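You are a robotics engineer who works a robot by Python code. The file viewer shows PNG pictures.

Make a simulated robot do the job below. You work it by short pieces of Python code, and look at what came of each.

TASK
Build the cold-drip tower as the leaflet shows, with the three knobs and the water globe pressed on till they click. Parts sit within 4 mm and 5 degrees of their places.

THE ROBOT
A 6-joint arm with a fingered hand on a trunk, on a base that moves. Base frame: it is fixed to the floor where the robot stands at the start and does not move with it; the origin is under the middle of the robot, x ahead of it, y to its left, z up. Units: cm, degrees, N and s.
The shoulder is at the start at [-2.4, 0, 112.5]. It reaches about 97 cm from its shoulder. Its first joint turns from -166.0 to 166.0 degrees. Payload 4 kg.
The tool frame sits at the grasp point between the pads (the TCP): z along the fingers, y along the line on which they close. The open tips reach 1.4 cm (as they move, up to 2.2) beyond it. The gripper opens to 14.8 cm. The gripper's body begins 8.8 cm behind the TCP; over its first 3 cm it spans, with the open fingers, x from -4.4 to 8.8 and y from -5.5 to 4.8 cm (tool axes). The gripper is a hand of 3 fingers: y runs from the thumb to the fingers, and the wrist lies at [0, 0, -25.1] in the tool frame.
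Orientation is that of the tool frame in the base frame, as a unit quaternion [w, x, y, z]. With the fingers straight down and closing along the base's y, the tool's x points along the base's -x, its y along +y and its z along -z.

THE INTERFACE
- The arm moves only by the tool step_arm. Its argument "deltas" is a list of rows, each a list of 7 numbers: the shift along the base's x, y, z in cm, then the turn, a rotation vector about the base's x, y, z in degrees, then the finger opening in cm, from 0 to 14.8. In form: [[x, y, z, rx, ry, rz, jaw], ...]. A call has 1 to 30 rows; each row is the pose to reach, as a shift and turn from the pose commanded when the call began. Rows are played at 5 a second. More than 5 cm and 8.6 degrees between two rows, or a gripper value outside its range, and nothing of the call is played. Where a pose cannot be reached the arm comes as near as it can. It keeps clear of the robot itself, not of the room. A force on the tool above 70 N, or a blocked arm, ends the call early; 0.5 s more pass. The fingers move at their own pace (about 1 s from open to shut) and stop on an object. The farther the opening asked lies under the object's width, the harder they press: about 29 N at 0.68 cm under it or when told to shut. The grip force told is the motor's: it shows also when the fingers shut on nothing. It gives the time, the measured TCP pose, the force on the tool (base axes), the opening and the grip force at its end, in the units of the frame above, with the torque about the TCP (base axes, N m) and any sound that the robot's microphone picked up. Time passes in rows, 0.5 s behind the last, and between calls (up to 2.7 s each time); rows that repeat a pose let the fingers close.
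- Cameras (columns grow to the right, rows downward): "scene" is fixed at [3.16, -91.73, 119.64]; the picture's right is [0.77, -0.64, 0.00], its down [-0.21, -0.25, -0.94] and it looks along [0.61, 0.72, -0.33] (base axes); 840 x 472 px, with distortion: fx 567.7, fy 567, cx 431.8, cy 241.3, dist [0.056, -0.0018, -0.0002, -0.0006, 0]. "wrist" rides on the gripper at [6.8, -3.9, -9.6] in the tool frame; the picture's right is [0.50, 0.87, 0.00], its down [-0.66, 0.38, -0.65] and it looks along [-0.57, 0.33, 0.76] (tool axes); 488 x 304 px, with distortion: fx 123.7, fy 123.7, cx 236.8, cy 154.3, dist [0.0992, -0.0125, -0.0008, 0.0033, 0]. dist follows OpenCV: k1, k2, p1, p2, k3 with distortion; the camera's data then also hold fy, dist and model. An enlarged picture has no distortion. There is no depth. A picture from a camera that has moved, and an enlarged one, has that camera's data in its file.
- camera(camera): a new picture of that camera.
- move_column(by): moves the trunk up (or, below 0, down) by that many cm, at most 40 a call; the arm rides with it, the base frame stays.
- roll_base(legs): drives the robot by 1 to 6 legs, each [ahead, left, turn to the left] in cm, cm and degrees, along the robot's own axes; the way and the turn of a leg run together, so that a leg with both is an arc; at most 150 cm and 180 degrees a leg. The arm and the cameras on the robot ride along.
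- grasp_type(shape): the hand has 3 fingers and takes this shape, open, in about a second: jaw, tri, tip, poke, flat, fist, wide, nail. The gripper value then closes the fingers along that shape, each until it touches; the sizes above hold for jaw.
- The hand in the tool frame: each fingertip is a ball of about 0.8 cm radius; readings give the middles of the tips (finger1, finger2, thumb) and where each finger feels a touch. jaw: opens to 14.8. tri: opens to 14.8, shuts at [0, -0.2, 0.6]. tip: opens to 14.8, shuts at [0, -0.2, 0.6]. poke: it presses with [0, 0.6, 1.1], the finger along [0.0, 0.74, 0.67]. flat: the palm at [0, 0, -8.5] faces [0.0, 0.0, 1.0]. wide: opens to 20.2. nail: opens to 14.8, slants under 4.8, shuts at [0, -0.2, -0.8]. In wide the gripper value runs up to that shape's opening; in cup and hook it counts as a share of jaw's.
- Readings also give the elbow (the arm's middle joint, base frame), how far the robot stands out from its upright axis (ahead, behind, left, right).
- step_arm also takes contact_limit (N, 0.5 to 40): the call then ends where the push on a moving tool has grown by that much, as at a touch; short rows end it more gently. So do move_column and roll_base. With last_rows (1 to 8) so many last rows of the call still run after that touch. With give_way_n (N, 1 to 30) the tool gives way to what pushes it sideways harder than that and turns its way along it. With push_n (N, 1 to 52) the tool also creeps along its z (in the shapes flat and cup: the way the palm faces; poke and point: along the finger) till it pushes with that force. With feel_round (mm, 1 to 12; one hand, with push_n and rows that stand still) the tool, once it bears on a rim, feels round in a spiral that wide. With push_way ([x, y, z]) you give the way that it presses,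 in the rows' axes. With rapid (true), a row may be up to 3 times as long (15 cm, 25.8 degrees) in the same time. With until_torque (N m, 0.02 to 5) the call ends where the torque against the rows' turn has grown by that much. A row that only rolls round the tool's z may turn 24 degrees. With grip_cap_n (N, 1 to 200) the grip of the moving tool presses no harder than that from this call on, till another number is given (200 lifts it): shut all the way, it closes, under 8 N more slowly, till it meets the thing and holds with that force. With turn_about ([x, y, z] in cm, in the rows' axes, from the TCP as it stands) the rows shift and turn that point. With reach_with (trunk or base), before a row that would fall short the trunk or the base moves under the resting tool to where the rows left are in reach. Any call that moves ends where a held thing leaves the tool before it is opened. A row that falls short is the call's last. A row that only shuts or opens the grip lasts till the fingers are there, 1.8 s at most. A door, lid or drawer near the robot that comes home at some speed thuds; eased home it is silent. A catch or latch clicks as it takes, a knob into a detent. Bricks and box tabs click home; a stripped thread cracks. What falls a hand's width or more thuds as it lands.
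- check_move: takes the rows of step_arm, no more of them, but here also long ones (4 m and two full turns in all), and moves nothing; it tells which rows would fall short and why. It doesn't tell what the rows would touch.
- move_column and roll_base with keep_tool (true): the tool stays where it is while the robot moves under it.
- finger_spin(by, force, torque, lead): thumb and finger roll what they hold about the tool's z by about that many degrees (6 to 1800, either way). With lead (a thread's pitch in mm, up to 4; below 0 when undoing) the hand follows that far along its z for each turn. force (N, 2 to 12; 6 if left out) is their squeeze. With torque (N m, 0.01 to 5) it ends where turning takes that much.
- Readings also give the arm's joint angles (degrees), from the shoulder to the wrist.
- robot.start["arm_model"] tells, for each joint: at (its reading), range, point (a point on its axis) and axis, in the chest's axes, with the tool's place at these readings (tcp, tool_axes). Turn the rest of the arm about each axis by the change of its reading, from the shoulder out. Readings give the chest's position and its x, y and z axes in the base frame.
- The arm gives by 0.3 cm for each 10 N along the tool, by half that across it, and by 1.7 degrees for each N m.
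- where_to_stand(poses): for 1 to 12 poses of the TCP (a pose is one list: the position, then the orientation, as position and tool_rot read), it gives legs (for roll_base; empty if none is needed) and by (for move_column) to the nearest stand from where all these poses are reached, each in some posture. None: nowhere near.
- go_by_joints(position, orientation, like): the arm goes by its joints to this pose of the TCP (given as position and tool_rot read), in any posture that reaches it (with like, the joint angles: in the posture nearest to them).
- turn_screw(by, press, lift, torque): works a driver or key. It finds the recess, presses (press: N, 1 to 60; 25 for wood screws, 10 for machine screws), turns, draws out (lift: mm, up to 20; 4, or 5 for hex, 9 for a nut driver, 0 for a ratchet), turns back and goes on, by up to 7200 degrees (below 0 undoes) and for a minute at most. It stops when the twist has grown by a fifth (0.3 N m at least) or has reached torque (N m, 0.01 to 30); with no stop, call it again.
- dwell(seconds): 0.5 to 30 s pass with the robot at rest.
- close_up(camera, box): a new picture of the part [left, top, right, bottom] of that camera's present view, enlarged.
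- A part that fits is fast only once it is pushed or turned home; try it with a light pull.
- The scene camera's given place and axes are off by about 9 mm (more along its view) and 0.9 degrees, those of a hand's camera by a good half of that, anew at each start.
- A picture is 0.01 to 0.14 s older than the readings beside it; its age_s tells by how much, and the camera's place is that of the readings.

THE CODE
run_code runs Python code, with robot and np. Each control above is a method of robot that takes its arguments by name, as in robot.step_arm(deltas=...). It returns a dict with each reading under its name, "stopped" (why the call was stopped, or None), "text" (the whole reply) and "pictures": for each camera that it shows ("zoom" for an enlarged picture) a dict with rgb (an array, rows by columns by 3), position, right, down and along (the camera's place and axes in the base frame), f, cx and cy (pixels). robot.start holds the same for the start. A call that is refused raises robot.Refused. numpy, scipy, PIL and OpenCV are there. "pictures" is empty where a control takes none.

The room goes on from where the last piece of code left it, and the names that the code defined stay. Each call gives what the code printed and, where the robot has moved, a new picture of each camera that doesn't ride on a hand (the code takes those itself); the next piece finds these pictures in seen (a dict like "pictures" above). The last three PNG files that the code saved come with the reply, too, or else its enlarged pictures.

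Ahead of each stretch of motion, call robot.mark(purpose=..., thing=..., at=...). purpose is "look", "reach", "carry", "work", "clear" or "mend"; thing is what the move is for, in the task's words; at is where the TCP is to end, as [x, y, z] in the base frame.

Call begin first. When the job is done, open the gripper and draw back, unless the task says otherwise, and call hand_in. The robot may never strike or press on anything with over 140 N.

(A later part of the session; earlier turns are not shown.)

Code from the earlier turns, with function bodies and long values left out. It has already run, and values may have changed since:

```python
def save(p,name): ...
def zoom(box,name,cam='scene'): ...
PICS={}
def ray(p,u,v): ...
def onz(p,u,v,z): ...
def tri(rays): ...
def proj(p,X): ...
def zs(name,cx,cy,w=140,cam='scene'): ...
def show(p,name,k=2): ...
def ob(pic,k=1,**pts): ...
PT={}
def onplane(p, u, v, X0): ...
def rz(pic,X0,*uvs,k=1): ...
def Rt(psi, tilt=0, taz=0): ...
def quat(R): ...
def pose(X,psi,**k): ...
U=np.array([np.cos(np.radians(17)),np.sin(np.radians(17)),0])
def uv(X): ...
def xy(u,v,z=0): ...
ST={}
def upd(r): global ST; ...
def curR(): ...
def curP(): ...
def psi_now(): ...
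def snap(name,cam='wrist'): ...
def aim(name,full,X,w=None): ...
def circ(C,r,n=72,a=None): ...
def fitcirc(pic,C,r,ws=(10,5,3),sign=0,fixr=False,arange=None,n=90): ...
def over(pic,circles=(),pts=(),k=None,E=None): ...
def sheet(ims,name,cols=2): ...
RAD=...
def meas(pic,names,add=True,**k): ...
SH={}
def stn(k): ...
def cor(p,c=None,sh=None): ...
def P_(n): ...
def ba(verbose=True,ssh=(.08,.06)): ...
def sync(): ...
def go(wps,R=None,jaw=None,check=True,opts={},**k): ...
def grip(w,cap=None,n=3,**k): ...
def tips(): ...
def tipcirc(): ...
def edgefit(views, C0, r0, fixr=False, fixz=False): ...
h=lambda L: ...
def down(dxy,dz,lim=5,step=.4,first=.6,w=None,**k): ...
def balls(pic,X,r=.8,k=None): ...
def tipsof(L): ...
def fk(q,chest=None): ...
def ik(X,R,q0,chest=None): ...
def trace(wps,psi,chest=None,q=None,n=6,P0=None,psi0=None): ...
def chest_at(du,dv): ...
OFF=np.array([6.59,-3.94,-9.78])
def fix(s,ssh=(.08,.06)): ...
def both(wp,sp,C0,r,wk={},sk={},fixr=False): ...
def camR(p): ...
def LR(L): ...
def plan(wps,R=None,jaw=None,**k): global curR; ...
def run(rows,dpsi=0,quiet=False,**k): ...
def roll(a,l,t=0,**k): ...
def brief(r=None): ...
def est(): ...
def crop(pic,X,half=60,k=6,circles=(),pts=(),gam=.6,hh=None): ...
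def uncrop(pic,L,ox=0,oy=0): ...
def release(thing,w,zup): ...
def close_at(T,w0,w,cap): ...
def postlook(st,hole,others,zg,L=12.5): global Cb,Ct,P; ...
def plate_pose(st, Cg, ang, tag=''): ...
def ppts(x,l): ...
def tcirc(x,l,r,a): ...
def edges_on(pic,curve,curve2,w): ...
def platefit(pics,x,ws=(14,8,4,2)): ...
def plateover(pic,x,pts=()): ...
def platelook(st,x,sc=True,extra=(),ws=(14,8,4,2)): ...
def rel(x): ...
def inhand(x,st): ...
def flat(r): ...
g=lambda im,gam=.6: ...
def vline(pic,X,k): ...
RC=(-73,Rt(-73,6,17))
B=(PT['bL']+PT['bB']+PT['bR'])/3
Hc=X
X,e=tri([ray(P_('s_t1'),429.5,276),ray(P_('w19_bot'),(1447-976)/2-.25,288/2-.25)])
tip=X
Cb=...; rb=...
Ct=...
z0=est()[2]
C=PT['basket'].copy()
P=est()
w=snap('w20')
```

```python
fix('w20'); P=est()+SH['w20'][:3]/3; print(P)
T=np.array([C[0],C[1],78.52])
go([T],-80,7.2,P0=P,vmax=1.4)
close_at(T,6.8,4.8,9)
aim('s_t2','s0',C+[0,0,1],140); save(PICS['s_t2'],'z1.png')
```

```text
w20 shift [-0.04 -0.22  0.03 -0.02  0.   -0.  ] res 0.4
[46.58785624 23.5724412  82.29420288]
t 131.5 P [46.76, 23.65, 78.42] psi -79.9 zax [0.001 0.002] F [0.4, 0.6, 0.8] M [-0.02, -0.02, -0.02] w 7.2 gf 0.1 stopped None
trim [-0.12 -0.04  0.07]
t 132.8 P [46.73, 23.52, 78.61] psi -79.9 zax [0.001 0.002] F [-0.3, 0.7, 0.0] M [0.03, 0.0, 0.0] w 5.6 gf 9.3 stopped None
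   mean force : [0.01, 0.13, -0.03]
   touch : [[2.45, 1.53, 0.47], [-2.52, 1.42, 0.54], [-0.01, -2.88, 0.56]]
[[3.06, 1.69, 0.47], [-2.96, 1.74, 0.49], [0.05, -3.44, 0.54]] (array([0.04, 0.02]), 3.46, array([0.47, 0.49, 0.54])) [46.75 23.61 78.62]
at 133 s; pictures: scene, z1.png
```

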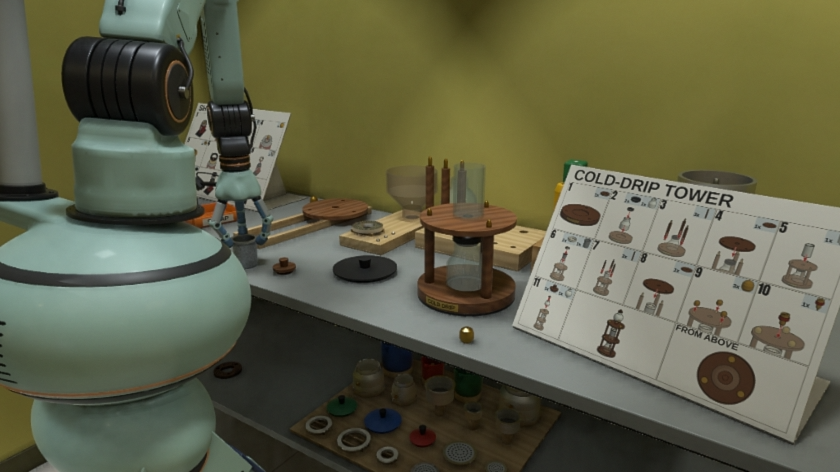

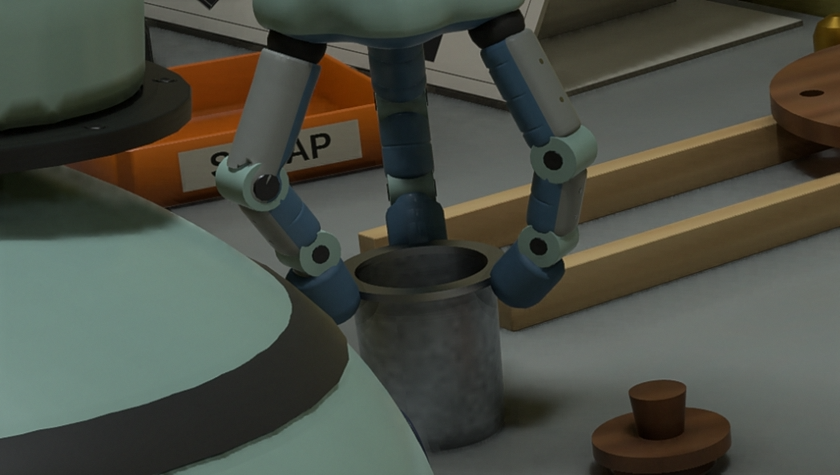

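```python
P=est(); zg=P[2]-PT['tcorner'][2]
g_=fitcirc('s_tube',np.array([73.33,-18.28,97.48]),2.9,ws=(5,3,2),sign=-1,arange=(-40,140),fixr=True); print('tube rim by scene',g_['C'],g_['inl'])
T=np.array([73.33,-18.28,97.48+zg+.8])
robot.mark(purpose='carry',thing='filter basket',at=[float(T[0]),float(T[1]),97.48+.75])
go([[P[0],P[1],86],[65,-5.5,106.5],[T[0],T[1],106.5],T],-80,P0=P,blend=5,vmax=3.3,acc=.7)
print(ST['fingertips'],tipcirc())
w=snap('w21'); show(w,'z1.png',2); P=est()
aim('w21_top','w21',P-[0,0,1],130); aim('w21_bot','w21',B+[0,0,23],100); aim('w21_knobA','w21',PT['knobA']); aim('s_t1','s0',B+[0,0,26])
sheet([over('w21_top'),over('w21_bot'),over('s_t1')],'z2.png')
```

```text
tube rim by scene [ 73.50632284 -18.16815439  97.48      ] 0.1111111111111111
t 138.5 P [73.17, -18.33, 105.12] psi -79.9 zax [0.001 0.002] F [-0.5, -0.5, -1.0] M [0.0, -0.01, 0.02] w 5.6 gf 9.3 stopped None
   touch : [[2.48, 1.5, 0.53], [-2.4, 1.43, 0.53], [-0.04, -2.94, 0.6]]
[[3.06, 1.69, 0.47], [-2.87, 1.68, 0.46], [0.05, -3.44, 0.54]] (array([ 0.1 , -0.02]), 3.42, array([0.47, 0.46, 0.54]))
at 139 s; pictures: scene, z1.png, z2.png
```

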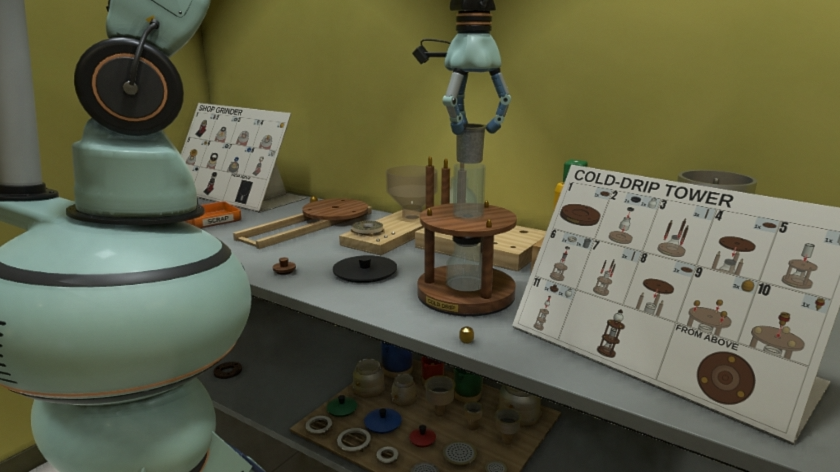

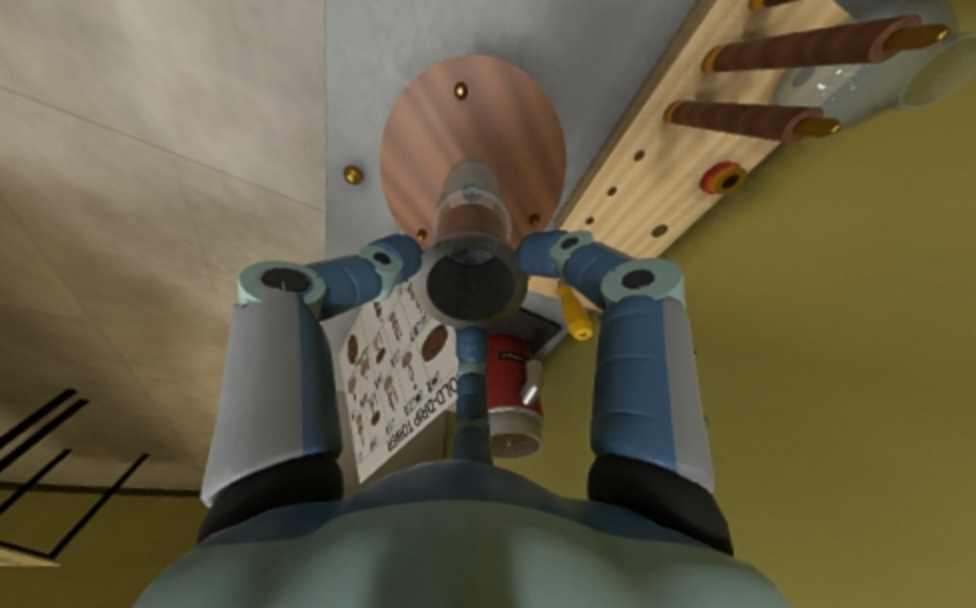

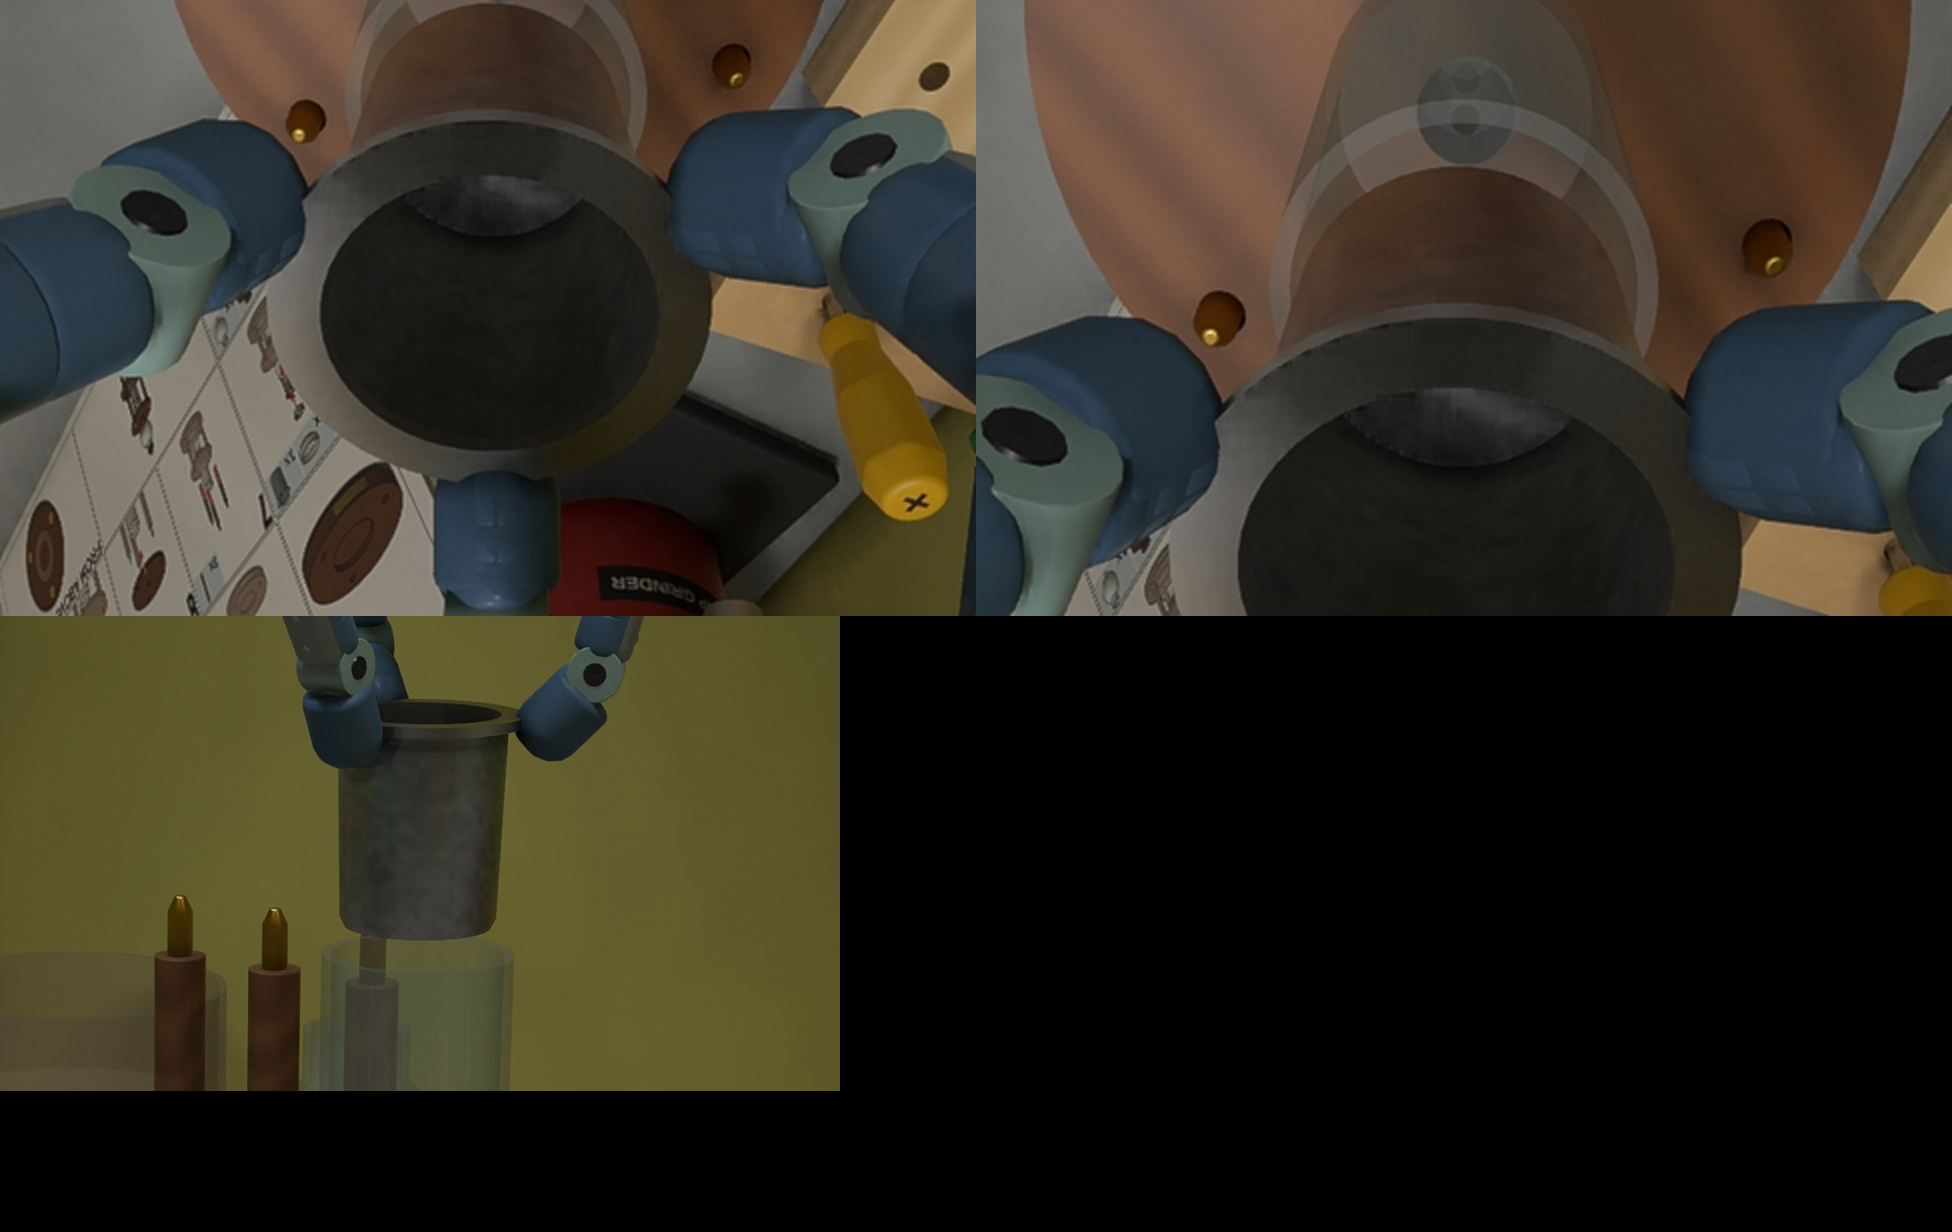

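```python
z0=est()[2]
down([0,0],7.35,lim=4,first=.6,step=.48)
print('sank',z0-est()[2],est(),ST['fingertips'])
aim('s_t1','s0',B+[0,0,21],140); save(PICS['s_t1'],'z1.png')
```

```text
t 142.4 P [73.3, -18.36, 98.07] psi -79.9 zax [0.001 0.002] F [0.2, 0.8, -1.6] M [0.03, -0.01, 0.0] w 5.09 gf 8.8 stopped stopped in row 17: the force on the tool changed by as much as was asked; the commanded pose now lies on the row's line, as far along as the tool got
   touch : [[2.5, 1.43, 0.5], [-2.25, 1.46, 0.52], [-0.12, -2.84, 0.54]]
sank 7.024592430229703 [ 73.39539336 -18.26412271  98.13216634] [[2.9, 1.6, 0.55], [-2.63, 1.54, 0.5], [-0.06, -3.32, 0.59]]
at 142 s; pictures: scene, z1.png
```

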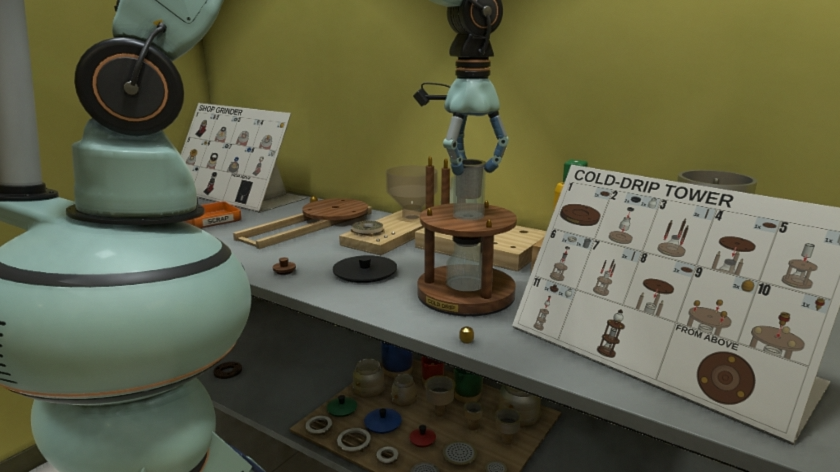

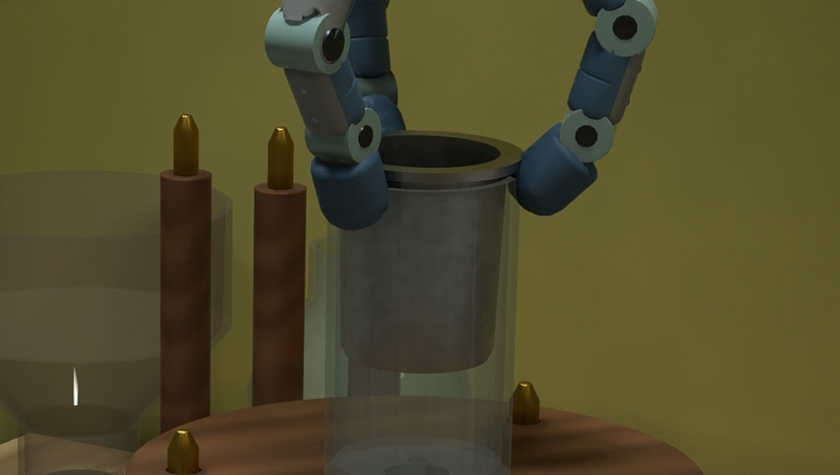

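```python
P=est(); release('filter basket',7.6,103)
C=PT['strainer'].copy()
robot.mark(purpose='reach',thing='shower disc',at=[float(C[0]),float(C[1]),73.8])
go([[P[0],P[1],104.5],[60,8,100],[C[0],C[1],87],[C[0],C[1],78]],-80,7.6,P0=P,blend=4,vmax=4.6)
print(ST['joint angles'],est())
w=snap('w22'); show(w,'z1.png',2)
RAD['strainer']=2.69
aim('w22_str','w22',C,120); aim('w22_knobB','w22',PT['knobB']); aim('s_t1','s0',B+[0,0,19],140); PICS['s_tube']=PICS['s_t1']; aim('s_t2','s0',C+[0,0,1],140)
sheet([meas('w22_str',['strainer'],sign=0,ws=(8,4,2),add=False),over('w22_knobB',[(PT['knobB'],.36)]),over('s_t1'),over('s_t2')],'z2.png')
```

```text
t 149.4 P [38.36, 49.68, 77.99] psi -79.9 zax [-0.003 -0.   ] F [0.5, 0.0, 0.1] M [-0.02, 0.01, 0.01] w 7.57 gf 0.0 stopped None
[-56.8, 54.4, 0.0, 85.4, -10.7, 36.5, 72.1] [38.46894724 49.70897157 78.05962657]
w22_str strainer d [-0.08  0.07] r 2.61 inl 0.44
at 149 s; pictures: scene, z1.png, z2.png
```

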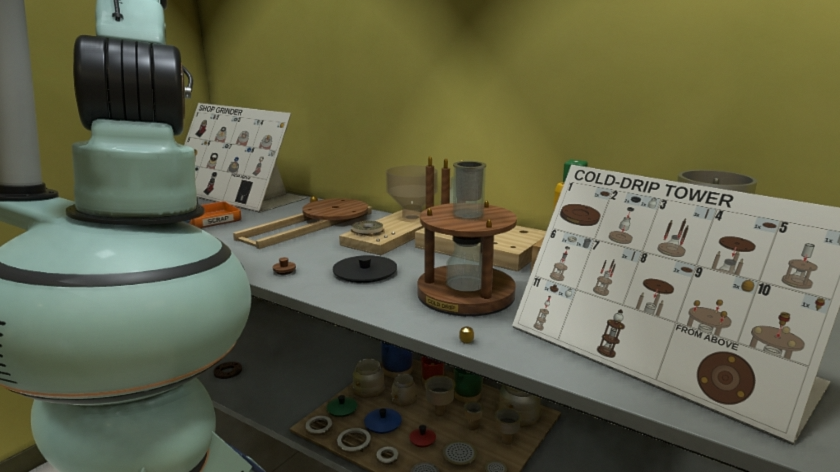

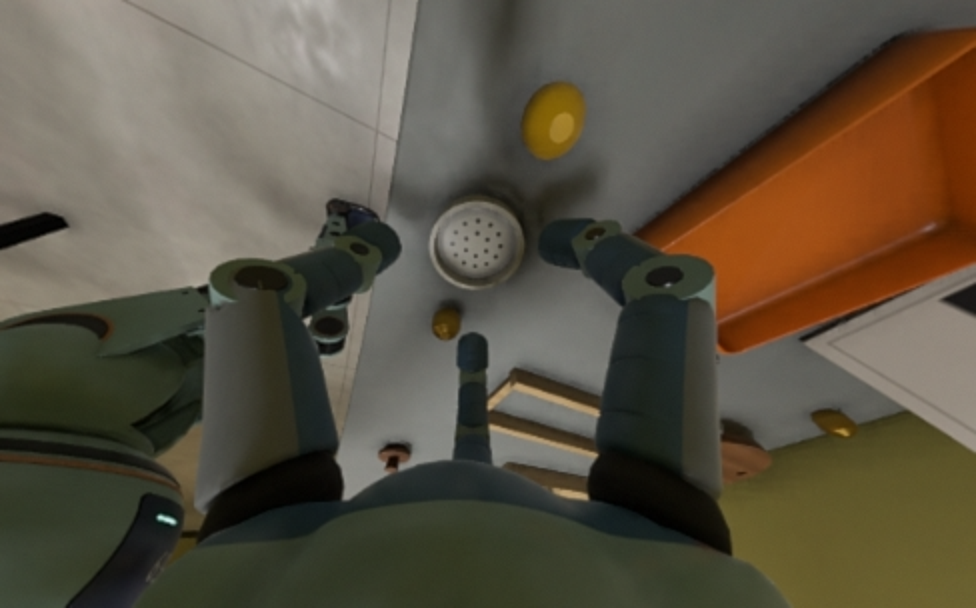

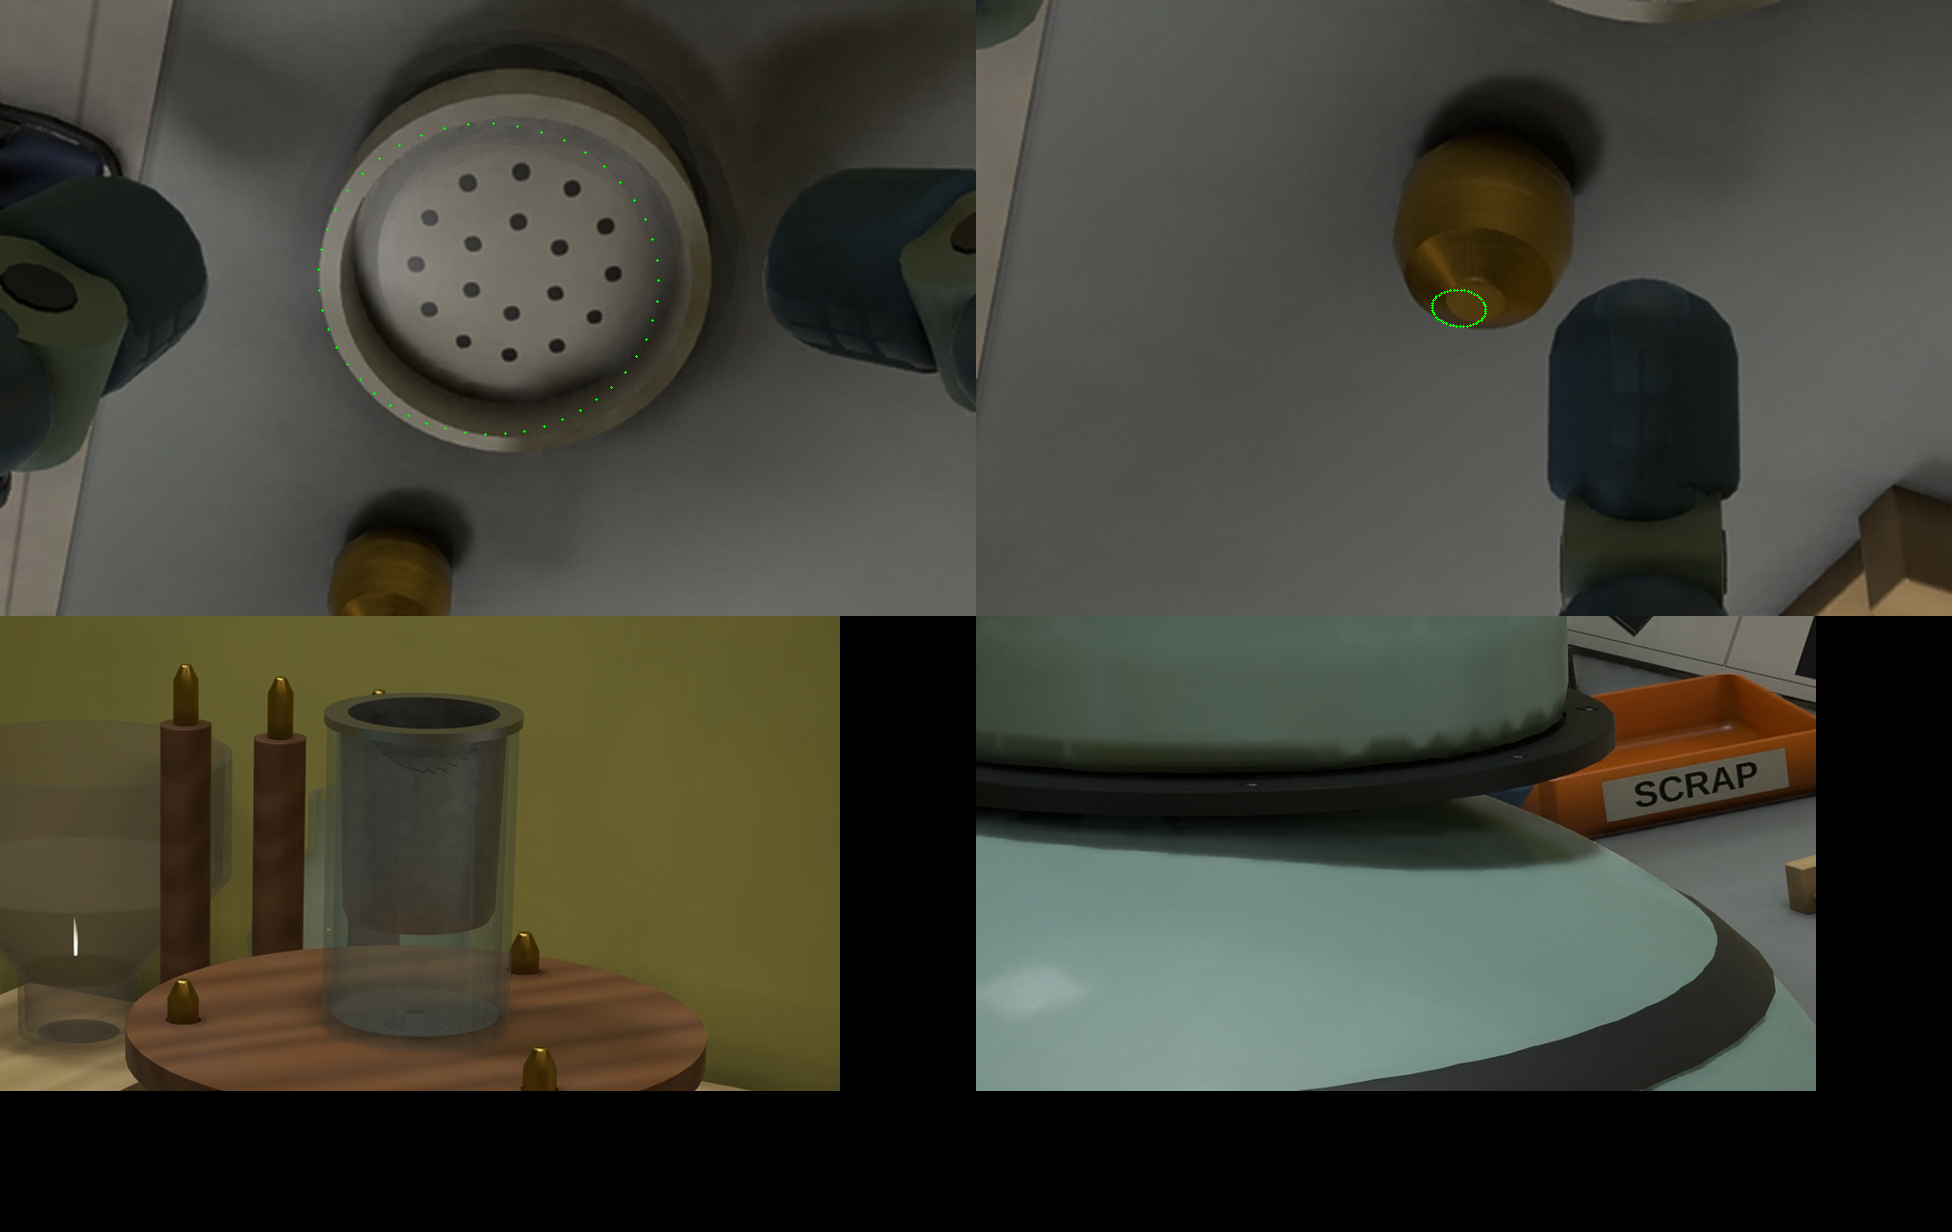

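```python
def camtcp(st): return np.array(PICS[st]['position'])-curR().apply(OFF)+(SH[st][:3] if st in SH else 0)
X=onz(P_('w22_str'),515/2-.25,272/2-.25,C[2]); f=fitcirc('w22_str',X,3.0,ws=(4,3,2)); print(X,f['C'],f['r'],f['inl'])
ob('w22_knobB',2,knobB=(1475-976,299)); print('knobB',onz(P_('w22_knobB'),(1475-976)/2-.25,299/2-.25,PT['knobB'][2]),PT['knobB'])
d=f['C']-camtcp('w22'); print('rel',d,'camtcp',camtcp('w22'),'est',est())
P=est(); T=np.array([P[0]+d[0],P[1]+d[1],73.8])
go([T],-80,7.1,P0=P,vmax=1.4)
close_at(T,6.8,4.8,9)
```

```text
[38.52029683 50.32563536 73.68397727] [38.51812649 50.26258684 73.68397727] 2.9714285644248153 0.5
knobB [41.32051075 42.99624216 74.37070244] [41.25313592 42.71101298 74.37070244]
rel [-0.08291164  0.44849191 -4.39331721] camtcp [38.60103813 49.81409494 78.07729448] est [38.46894724 49.70897157 78.05962657]
t 151.0 P [38.24, 50.12, 73.78] psi -79.9 zax [-0.003 -0.   ] F [0.0, 0.0, -0.1] M [-0.03, 0.03, -0.02] w 7.09 gf 0.1 stopped None
trim [ 0.06  0.08 -0.01]
t 152.6 P [38.46, 50.12, 73.79] psi -79.9 zax [0. 0.] F [1.1, 0.1, -0.1] M [0.0, 0.01, 0.01] w 5.62 gf 9.4 stopped None
   mean force : [-0.22, -0.01, 0.43]
   touch : [[2.57, 1.5, 0.71], [-2.6, 1.38, 0.59], [0.12, -2.9, 0.58]]
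[[3.0, 1.77, 0.53], [-3.1, 1.63, 0.5], [0.01, -3.56, 0.6]] (array([-0.01, -0.05]), 3.51, array([0.53, 0.5 , 0.6 ])) [38.49 50.2  73.75]
at 153 s; pictures: scene
```

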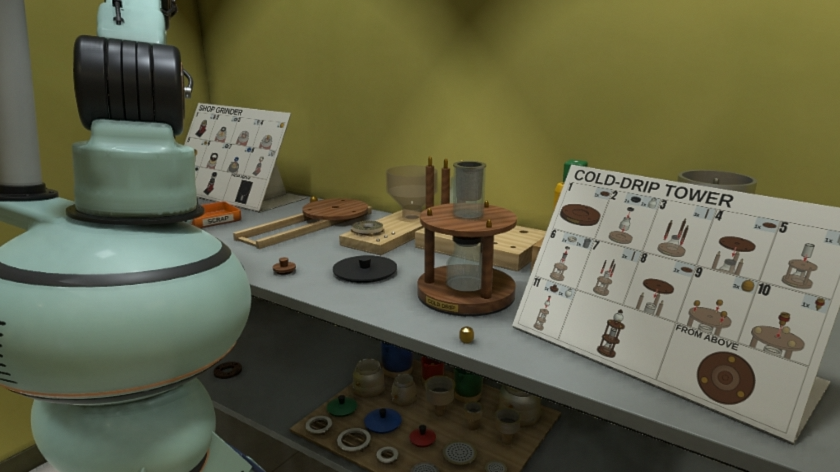

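```python
P=est(); zg=P[2]-PT['tcorner'][2]
f=fitcirc('s_tube',np.array([73.33,-18.28,97.76]),2.28,ws=(5,3,2),sign=1); print('basket by scene',f['C'],f['r'],f['inl'])
T=np.array([73.35,-18.3,97.76+zg+.8])
robot.mark(purpose='carry',thing='shower disc',at=[float(T[0]),float(T[1]),float(97.76+zg-.75)])
go([[P[0],P[1],81],[66,-4,102.5],[T[0],T[1],102.5],T],-80,P0=P,blend=5,vmax=4.0,acc=.9)
print(ST['fingertips'],tipcirc())
w=snap('w23'); P=est()
aim('w23_top','w23',P-[0,0,1.5],130); aim('s_t1','s0',B+[0,0,24])
sheet([over('w23_top'),over('s_t1')],'z2.png')
```

```text
basket by scene [ 73.47036474 -18.11634808  97.76      ] 2.2884979726722277 1.0
t 158.7 P [73.19, -18.33, 100.58] psi -79.9 zax [-0.003 -0.   ] F [-0.4, -0.2, -0.5] M [-0.02, -0.01, 0.0] w 5.53 gf 8.8 stopped None
   touch : [[2.5, 1.51, 0.64], [-2.64, 1.41, 0.65], [0.09, -3.04, 0.64]]
[[2.98, 1.69, 0.58], [-2.96, 1.64, 0.4], [-0.05, -3.5, 0.59]] (array([ 0.02, -0.06]), 3.44, array([0.58, 0.4 , 0.59]))
at 159 s; pictures: scene, z2.png
```

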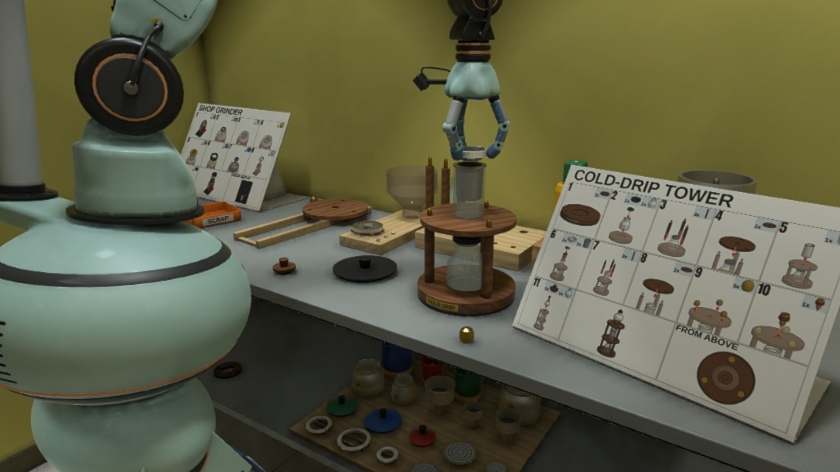

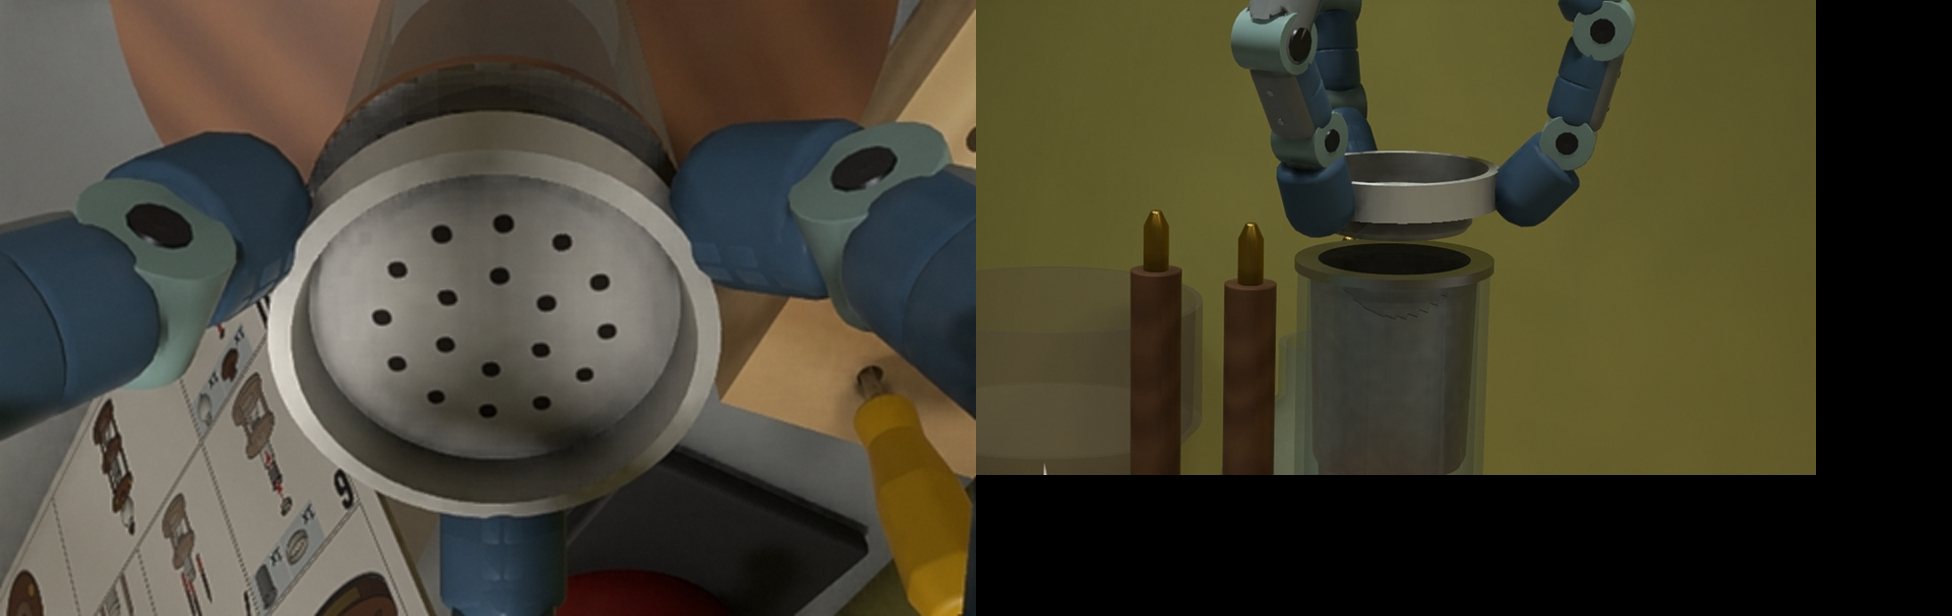

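```python
Cs,rs_=both('w23_top','s_t1',np.array([P[0]+.1,P[1],P[2]-.12]),3.0,dict(ws=(10,5,3,2),sign=-1,arange=(215,405)),dict(ws=(6,3,2),sign=-1,arange=(-30,90),fixr=True))
Ck,rk=both('w23_top','s_t1',np.array([73.38,-18.22,97.78]),3.0,dict(ws=(5,3,2),sign=1,arange=(85,175),fixr=True),dict(ws=(4,3,2),arange=(-40,140),fixr=True),fixr=True)
print(Ck-Cs)
sheet([crop('w23_top',Cs,160,3,[(Cs,rs_),(Ck,rk)],hh=130),crop('s_t1',Cs-[0,0,1.3],160,3,[(Cs,rs_),(Ck,rk)],hh=130)],'z1.png')
```

```text
fit [ 73.273 -18.227 100.537] 2.942 0.28 inl 0.94 0.66 [ 73.31 -18.28] [ 73.71 -18.07]
  fit [ 73.388 -18.191  97.765] 3.0 0.43 inl 0.33 0.79 [ 73.37 -18.19] [ 73.35 -18.25]
[ 0.115  0.036 -2.772]
at 159 s; pictures: z1.png
```

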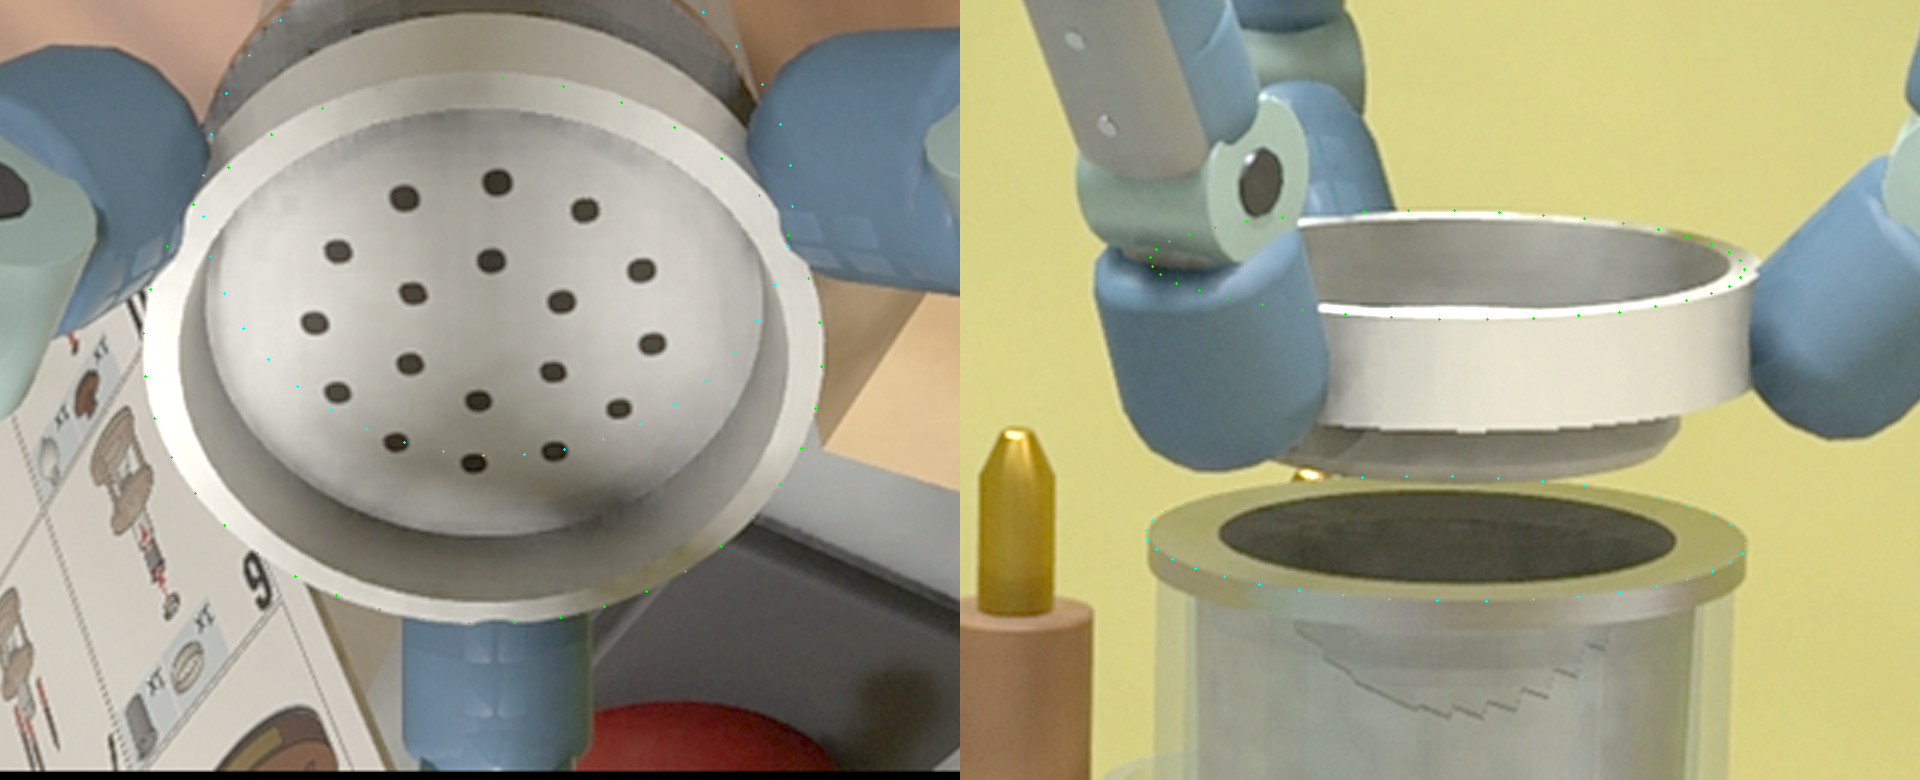

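```python
z0=est()[2]
down([.05,.09],2.0,lim=3,first=.4,step=.3)
print('sank',z0-est()[2],est(),ST['fingertips'])
aim('s_t1','s0',B+[0,0,21],140); save(PICS['s_t1'],'z1.png')
```

```text
t 160.7 P [73.27, -18.18, 98.95] psi -79.9 zax [-0.003 -0.   ] F [0.3, -0.1, 1.0] M [0.04, 0.01, -0.03] w 5.59 gf 9.1 stopped stopped in row 8: the force on the tool changed by as much as was asked; the commanded pose now lies on the row's line, as far along as the tool got
   touch : [[2.41, 1.51, 0.63], [-2.63, 1.42, 0.42], [0.11, -3.1, 0.53]]
sank 1.6054367932444507 [ 73.31579038 -18.11382635  98.9663112 ] [[2.88, 1.86, 0.49], [-3.17, 1.69, 0.53], [-0.01, -3.52, 0.58]]
at 161 s; pictures: scene, z1.png
```

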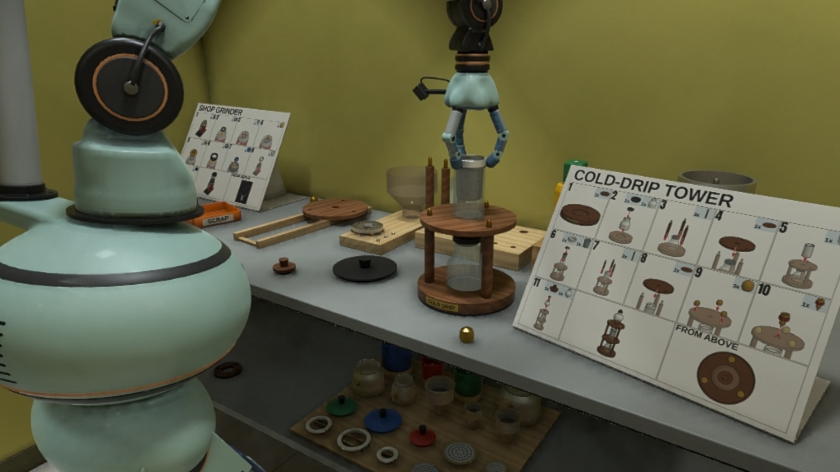

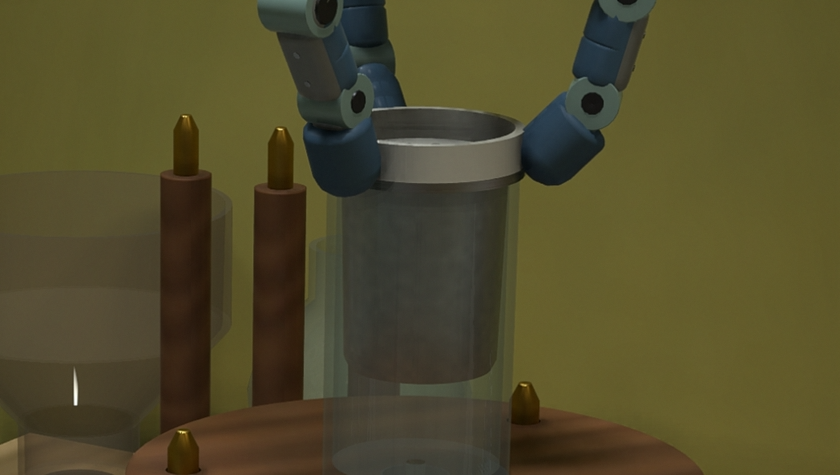

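```python
P=est(); release('shower disc',7.6,104)
PT['L3']=onz(P_('s_posttop'),342,150.5,PT['L1'][2]); C=PT['L3'].copy(); print(C)
robot.mark(purpose='reach',thing='long post',at=[float(C[0]),float(C[1]),90.5])
go([[P[0],P[1],105],[C[0],C[1],102],[C[0],C[1],96.3]],-103,3.8,P0=P,blend=3,vmax=3.6,rot_span=(.15,.85),jaw_span=(.2,.8))
print(ST['joint angles'],est())
w=snap('w24'); show(w,'z1.png',2)
aim('w24_L3','w24',C,110); aim('w24_L2','w24',PT['L2']+[0,0,1],130); aim('w24_valve','w24',PT['valve']); aim('w24_globe','w24',[96.5,9.1,84],140); aim('s_t1','s0',B+[0,0,19],140); PICS['s_tube']=PICS['s_t1']
sheet([over('w24_L3',[(C,.98)]),over('w24_L2',[(PT['L2'],.98)]),meas('w24_valve',['valve'],sign=1,ws=(8,4,2)),over('s_t1')],'z2.png')
```

```text
[88.68498384  0.07330632 91.25425502]
t 165.3 P [88.77, 0.1, 96.42] psi -103.1 zax [-0.001  0.002] F [0.1, -0.5, -0.3] M [-0.01, 0.02, -0.02] w 3.64 gf 0.1 stopped None
[12.5, 46.3, 0.0, 59.6, 1.9, 66.8, 16.9] [88.78963657  0.09909111 96.36577138]
w24_valve valve d [0.15 0.06] r 0.84 inl 1.00
at 165 s; pictures: scene, z1.png, z2.png
```

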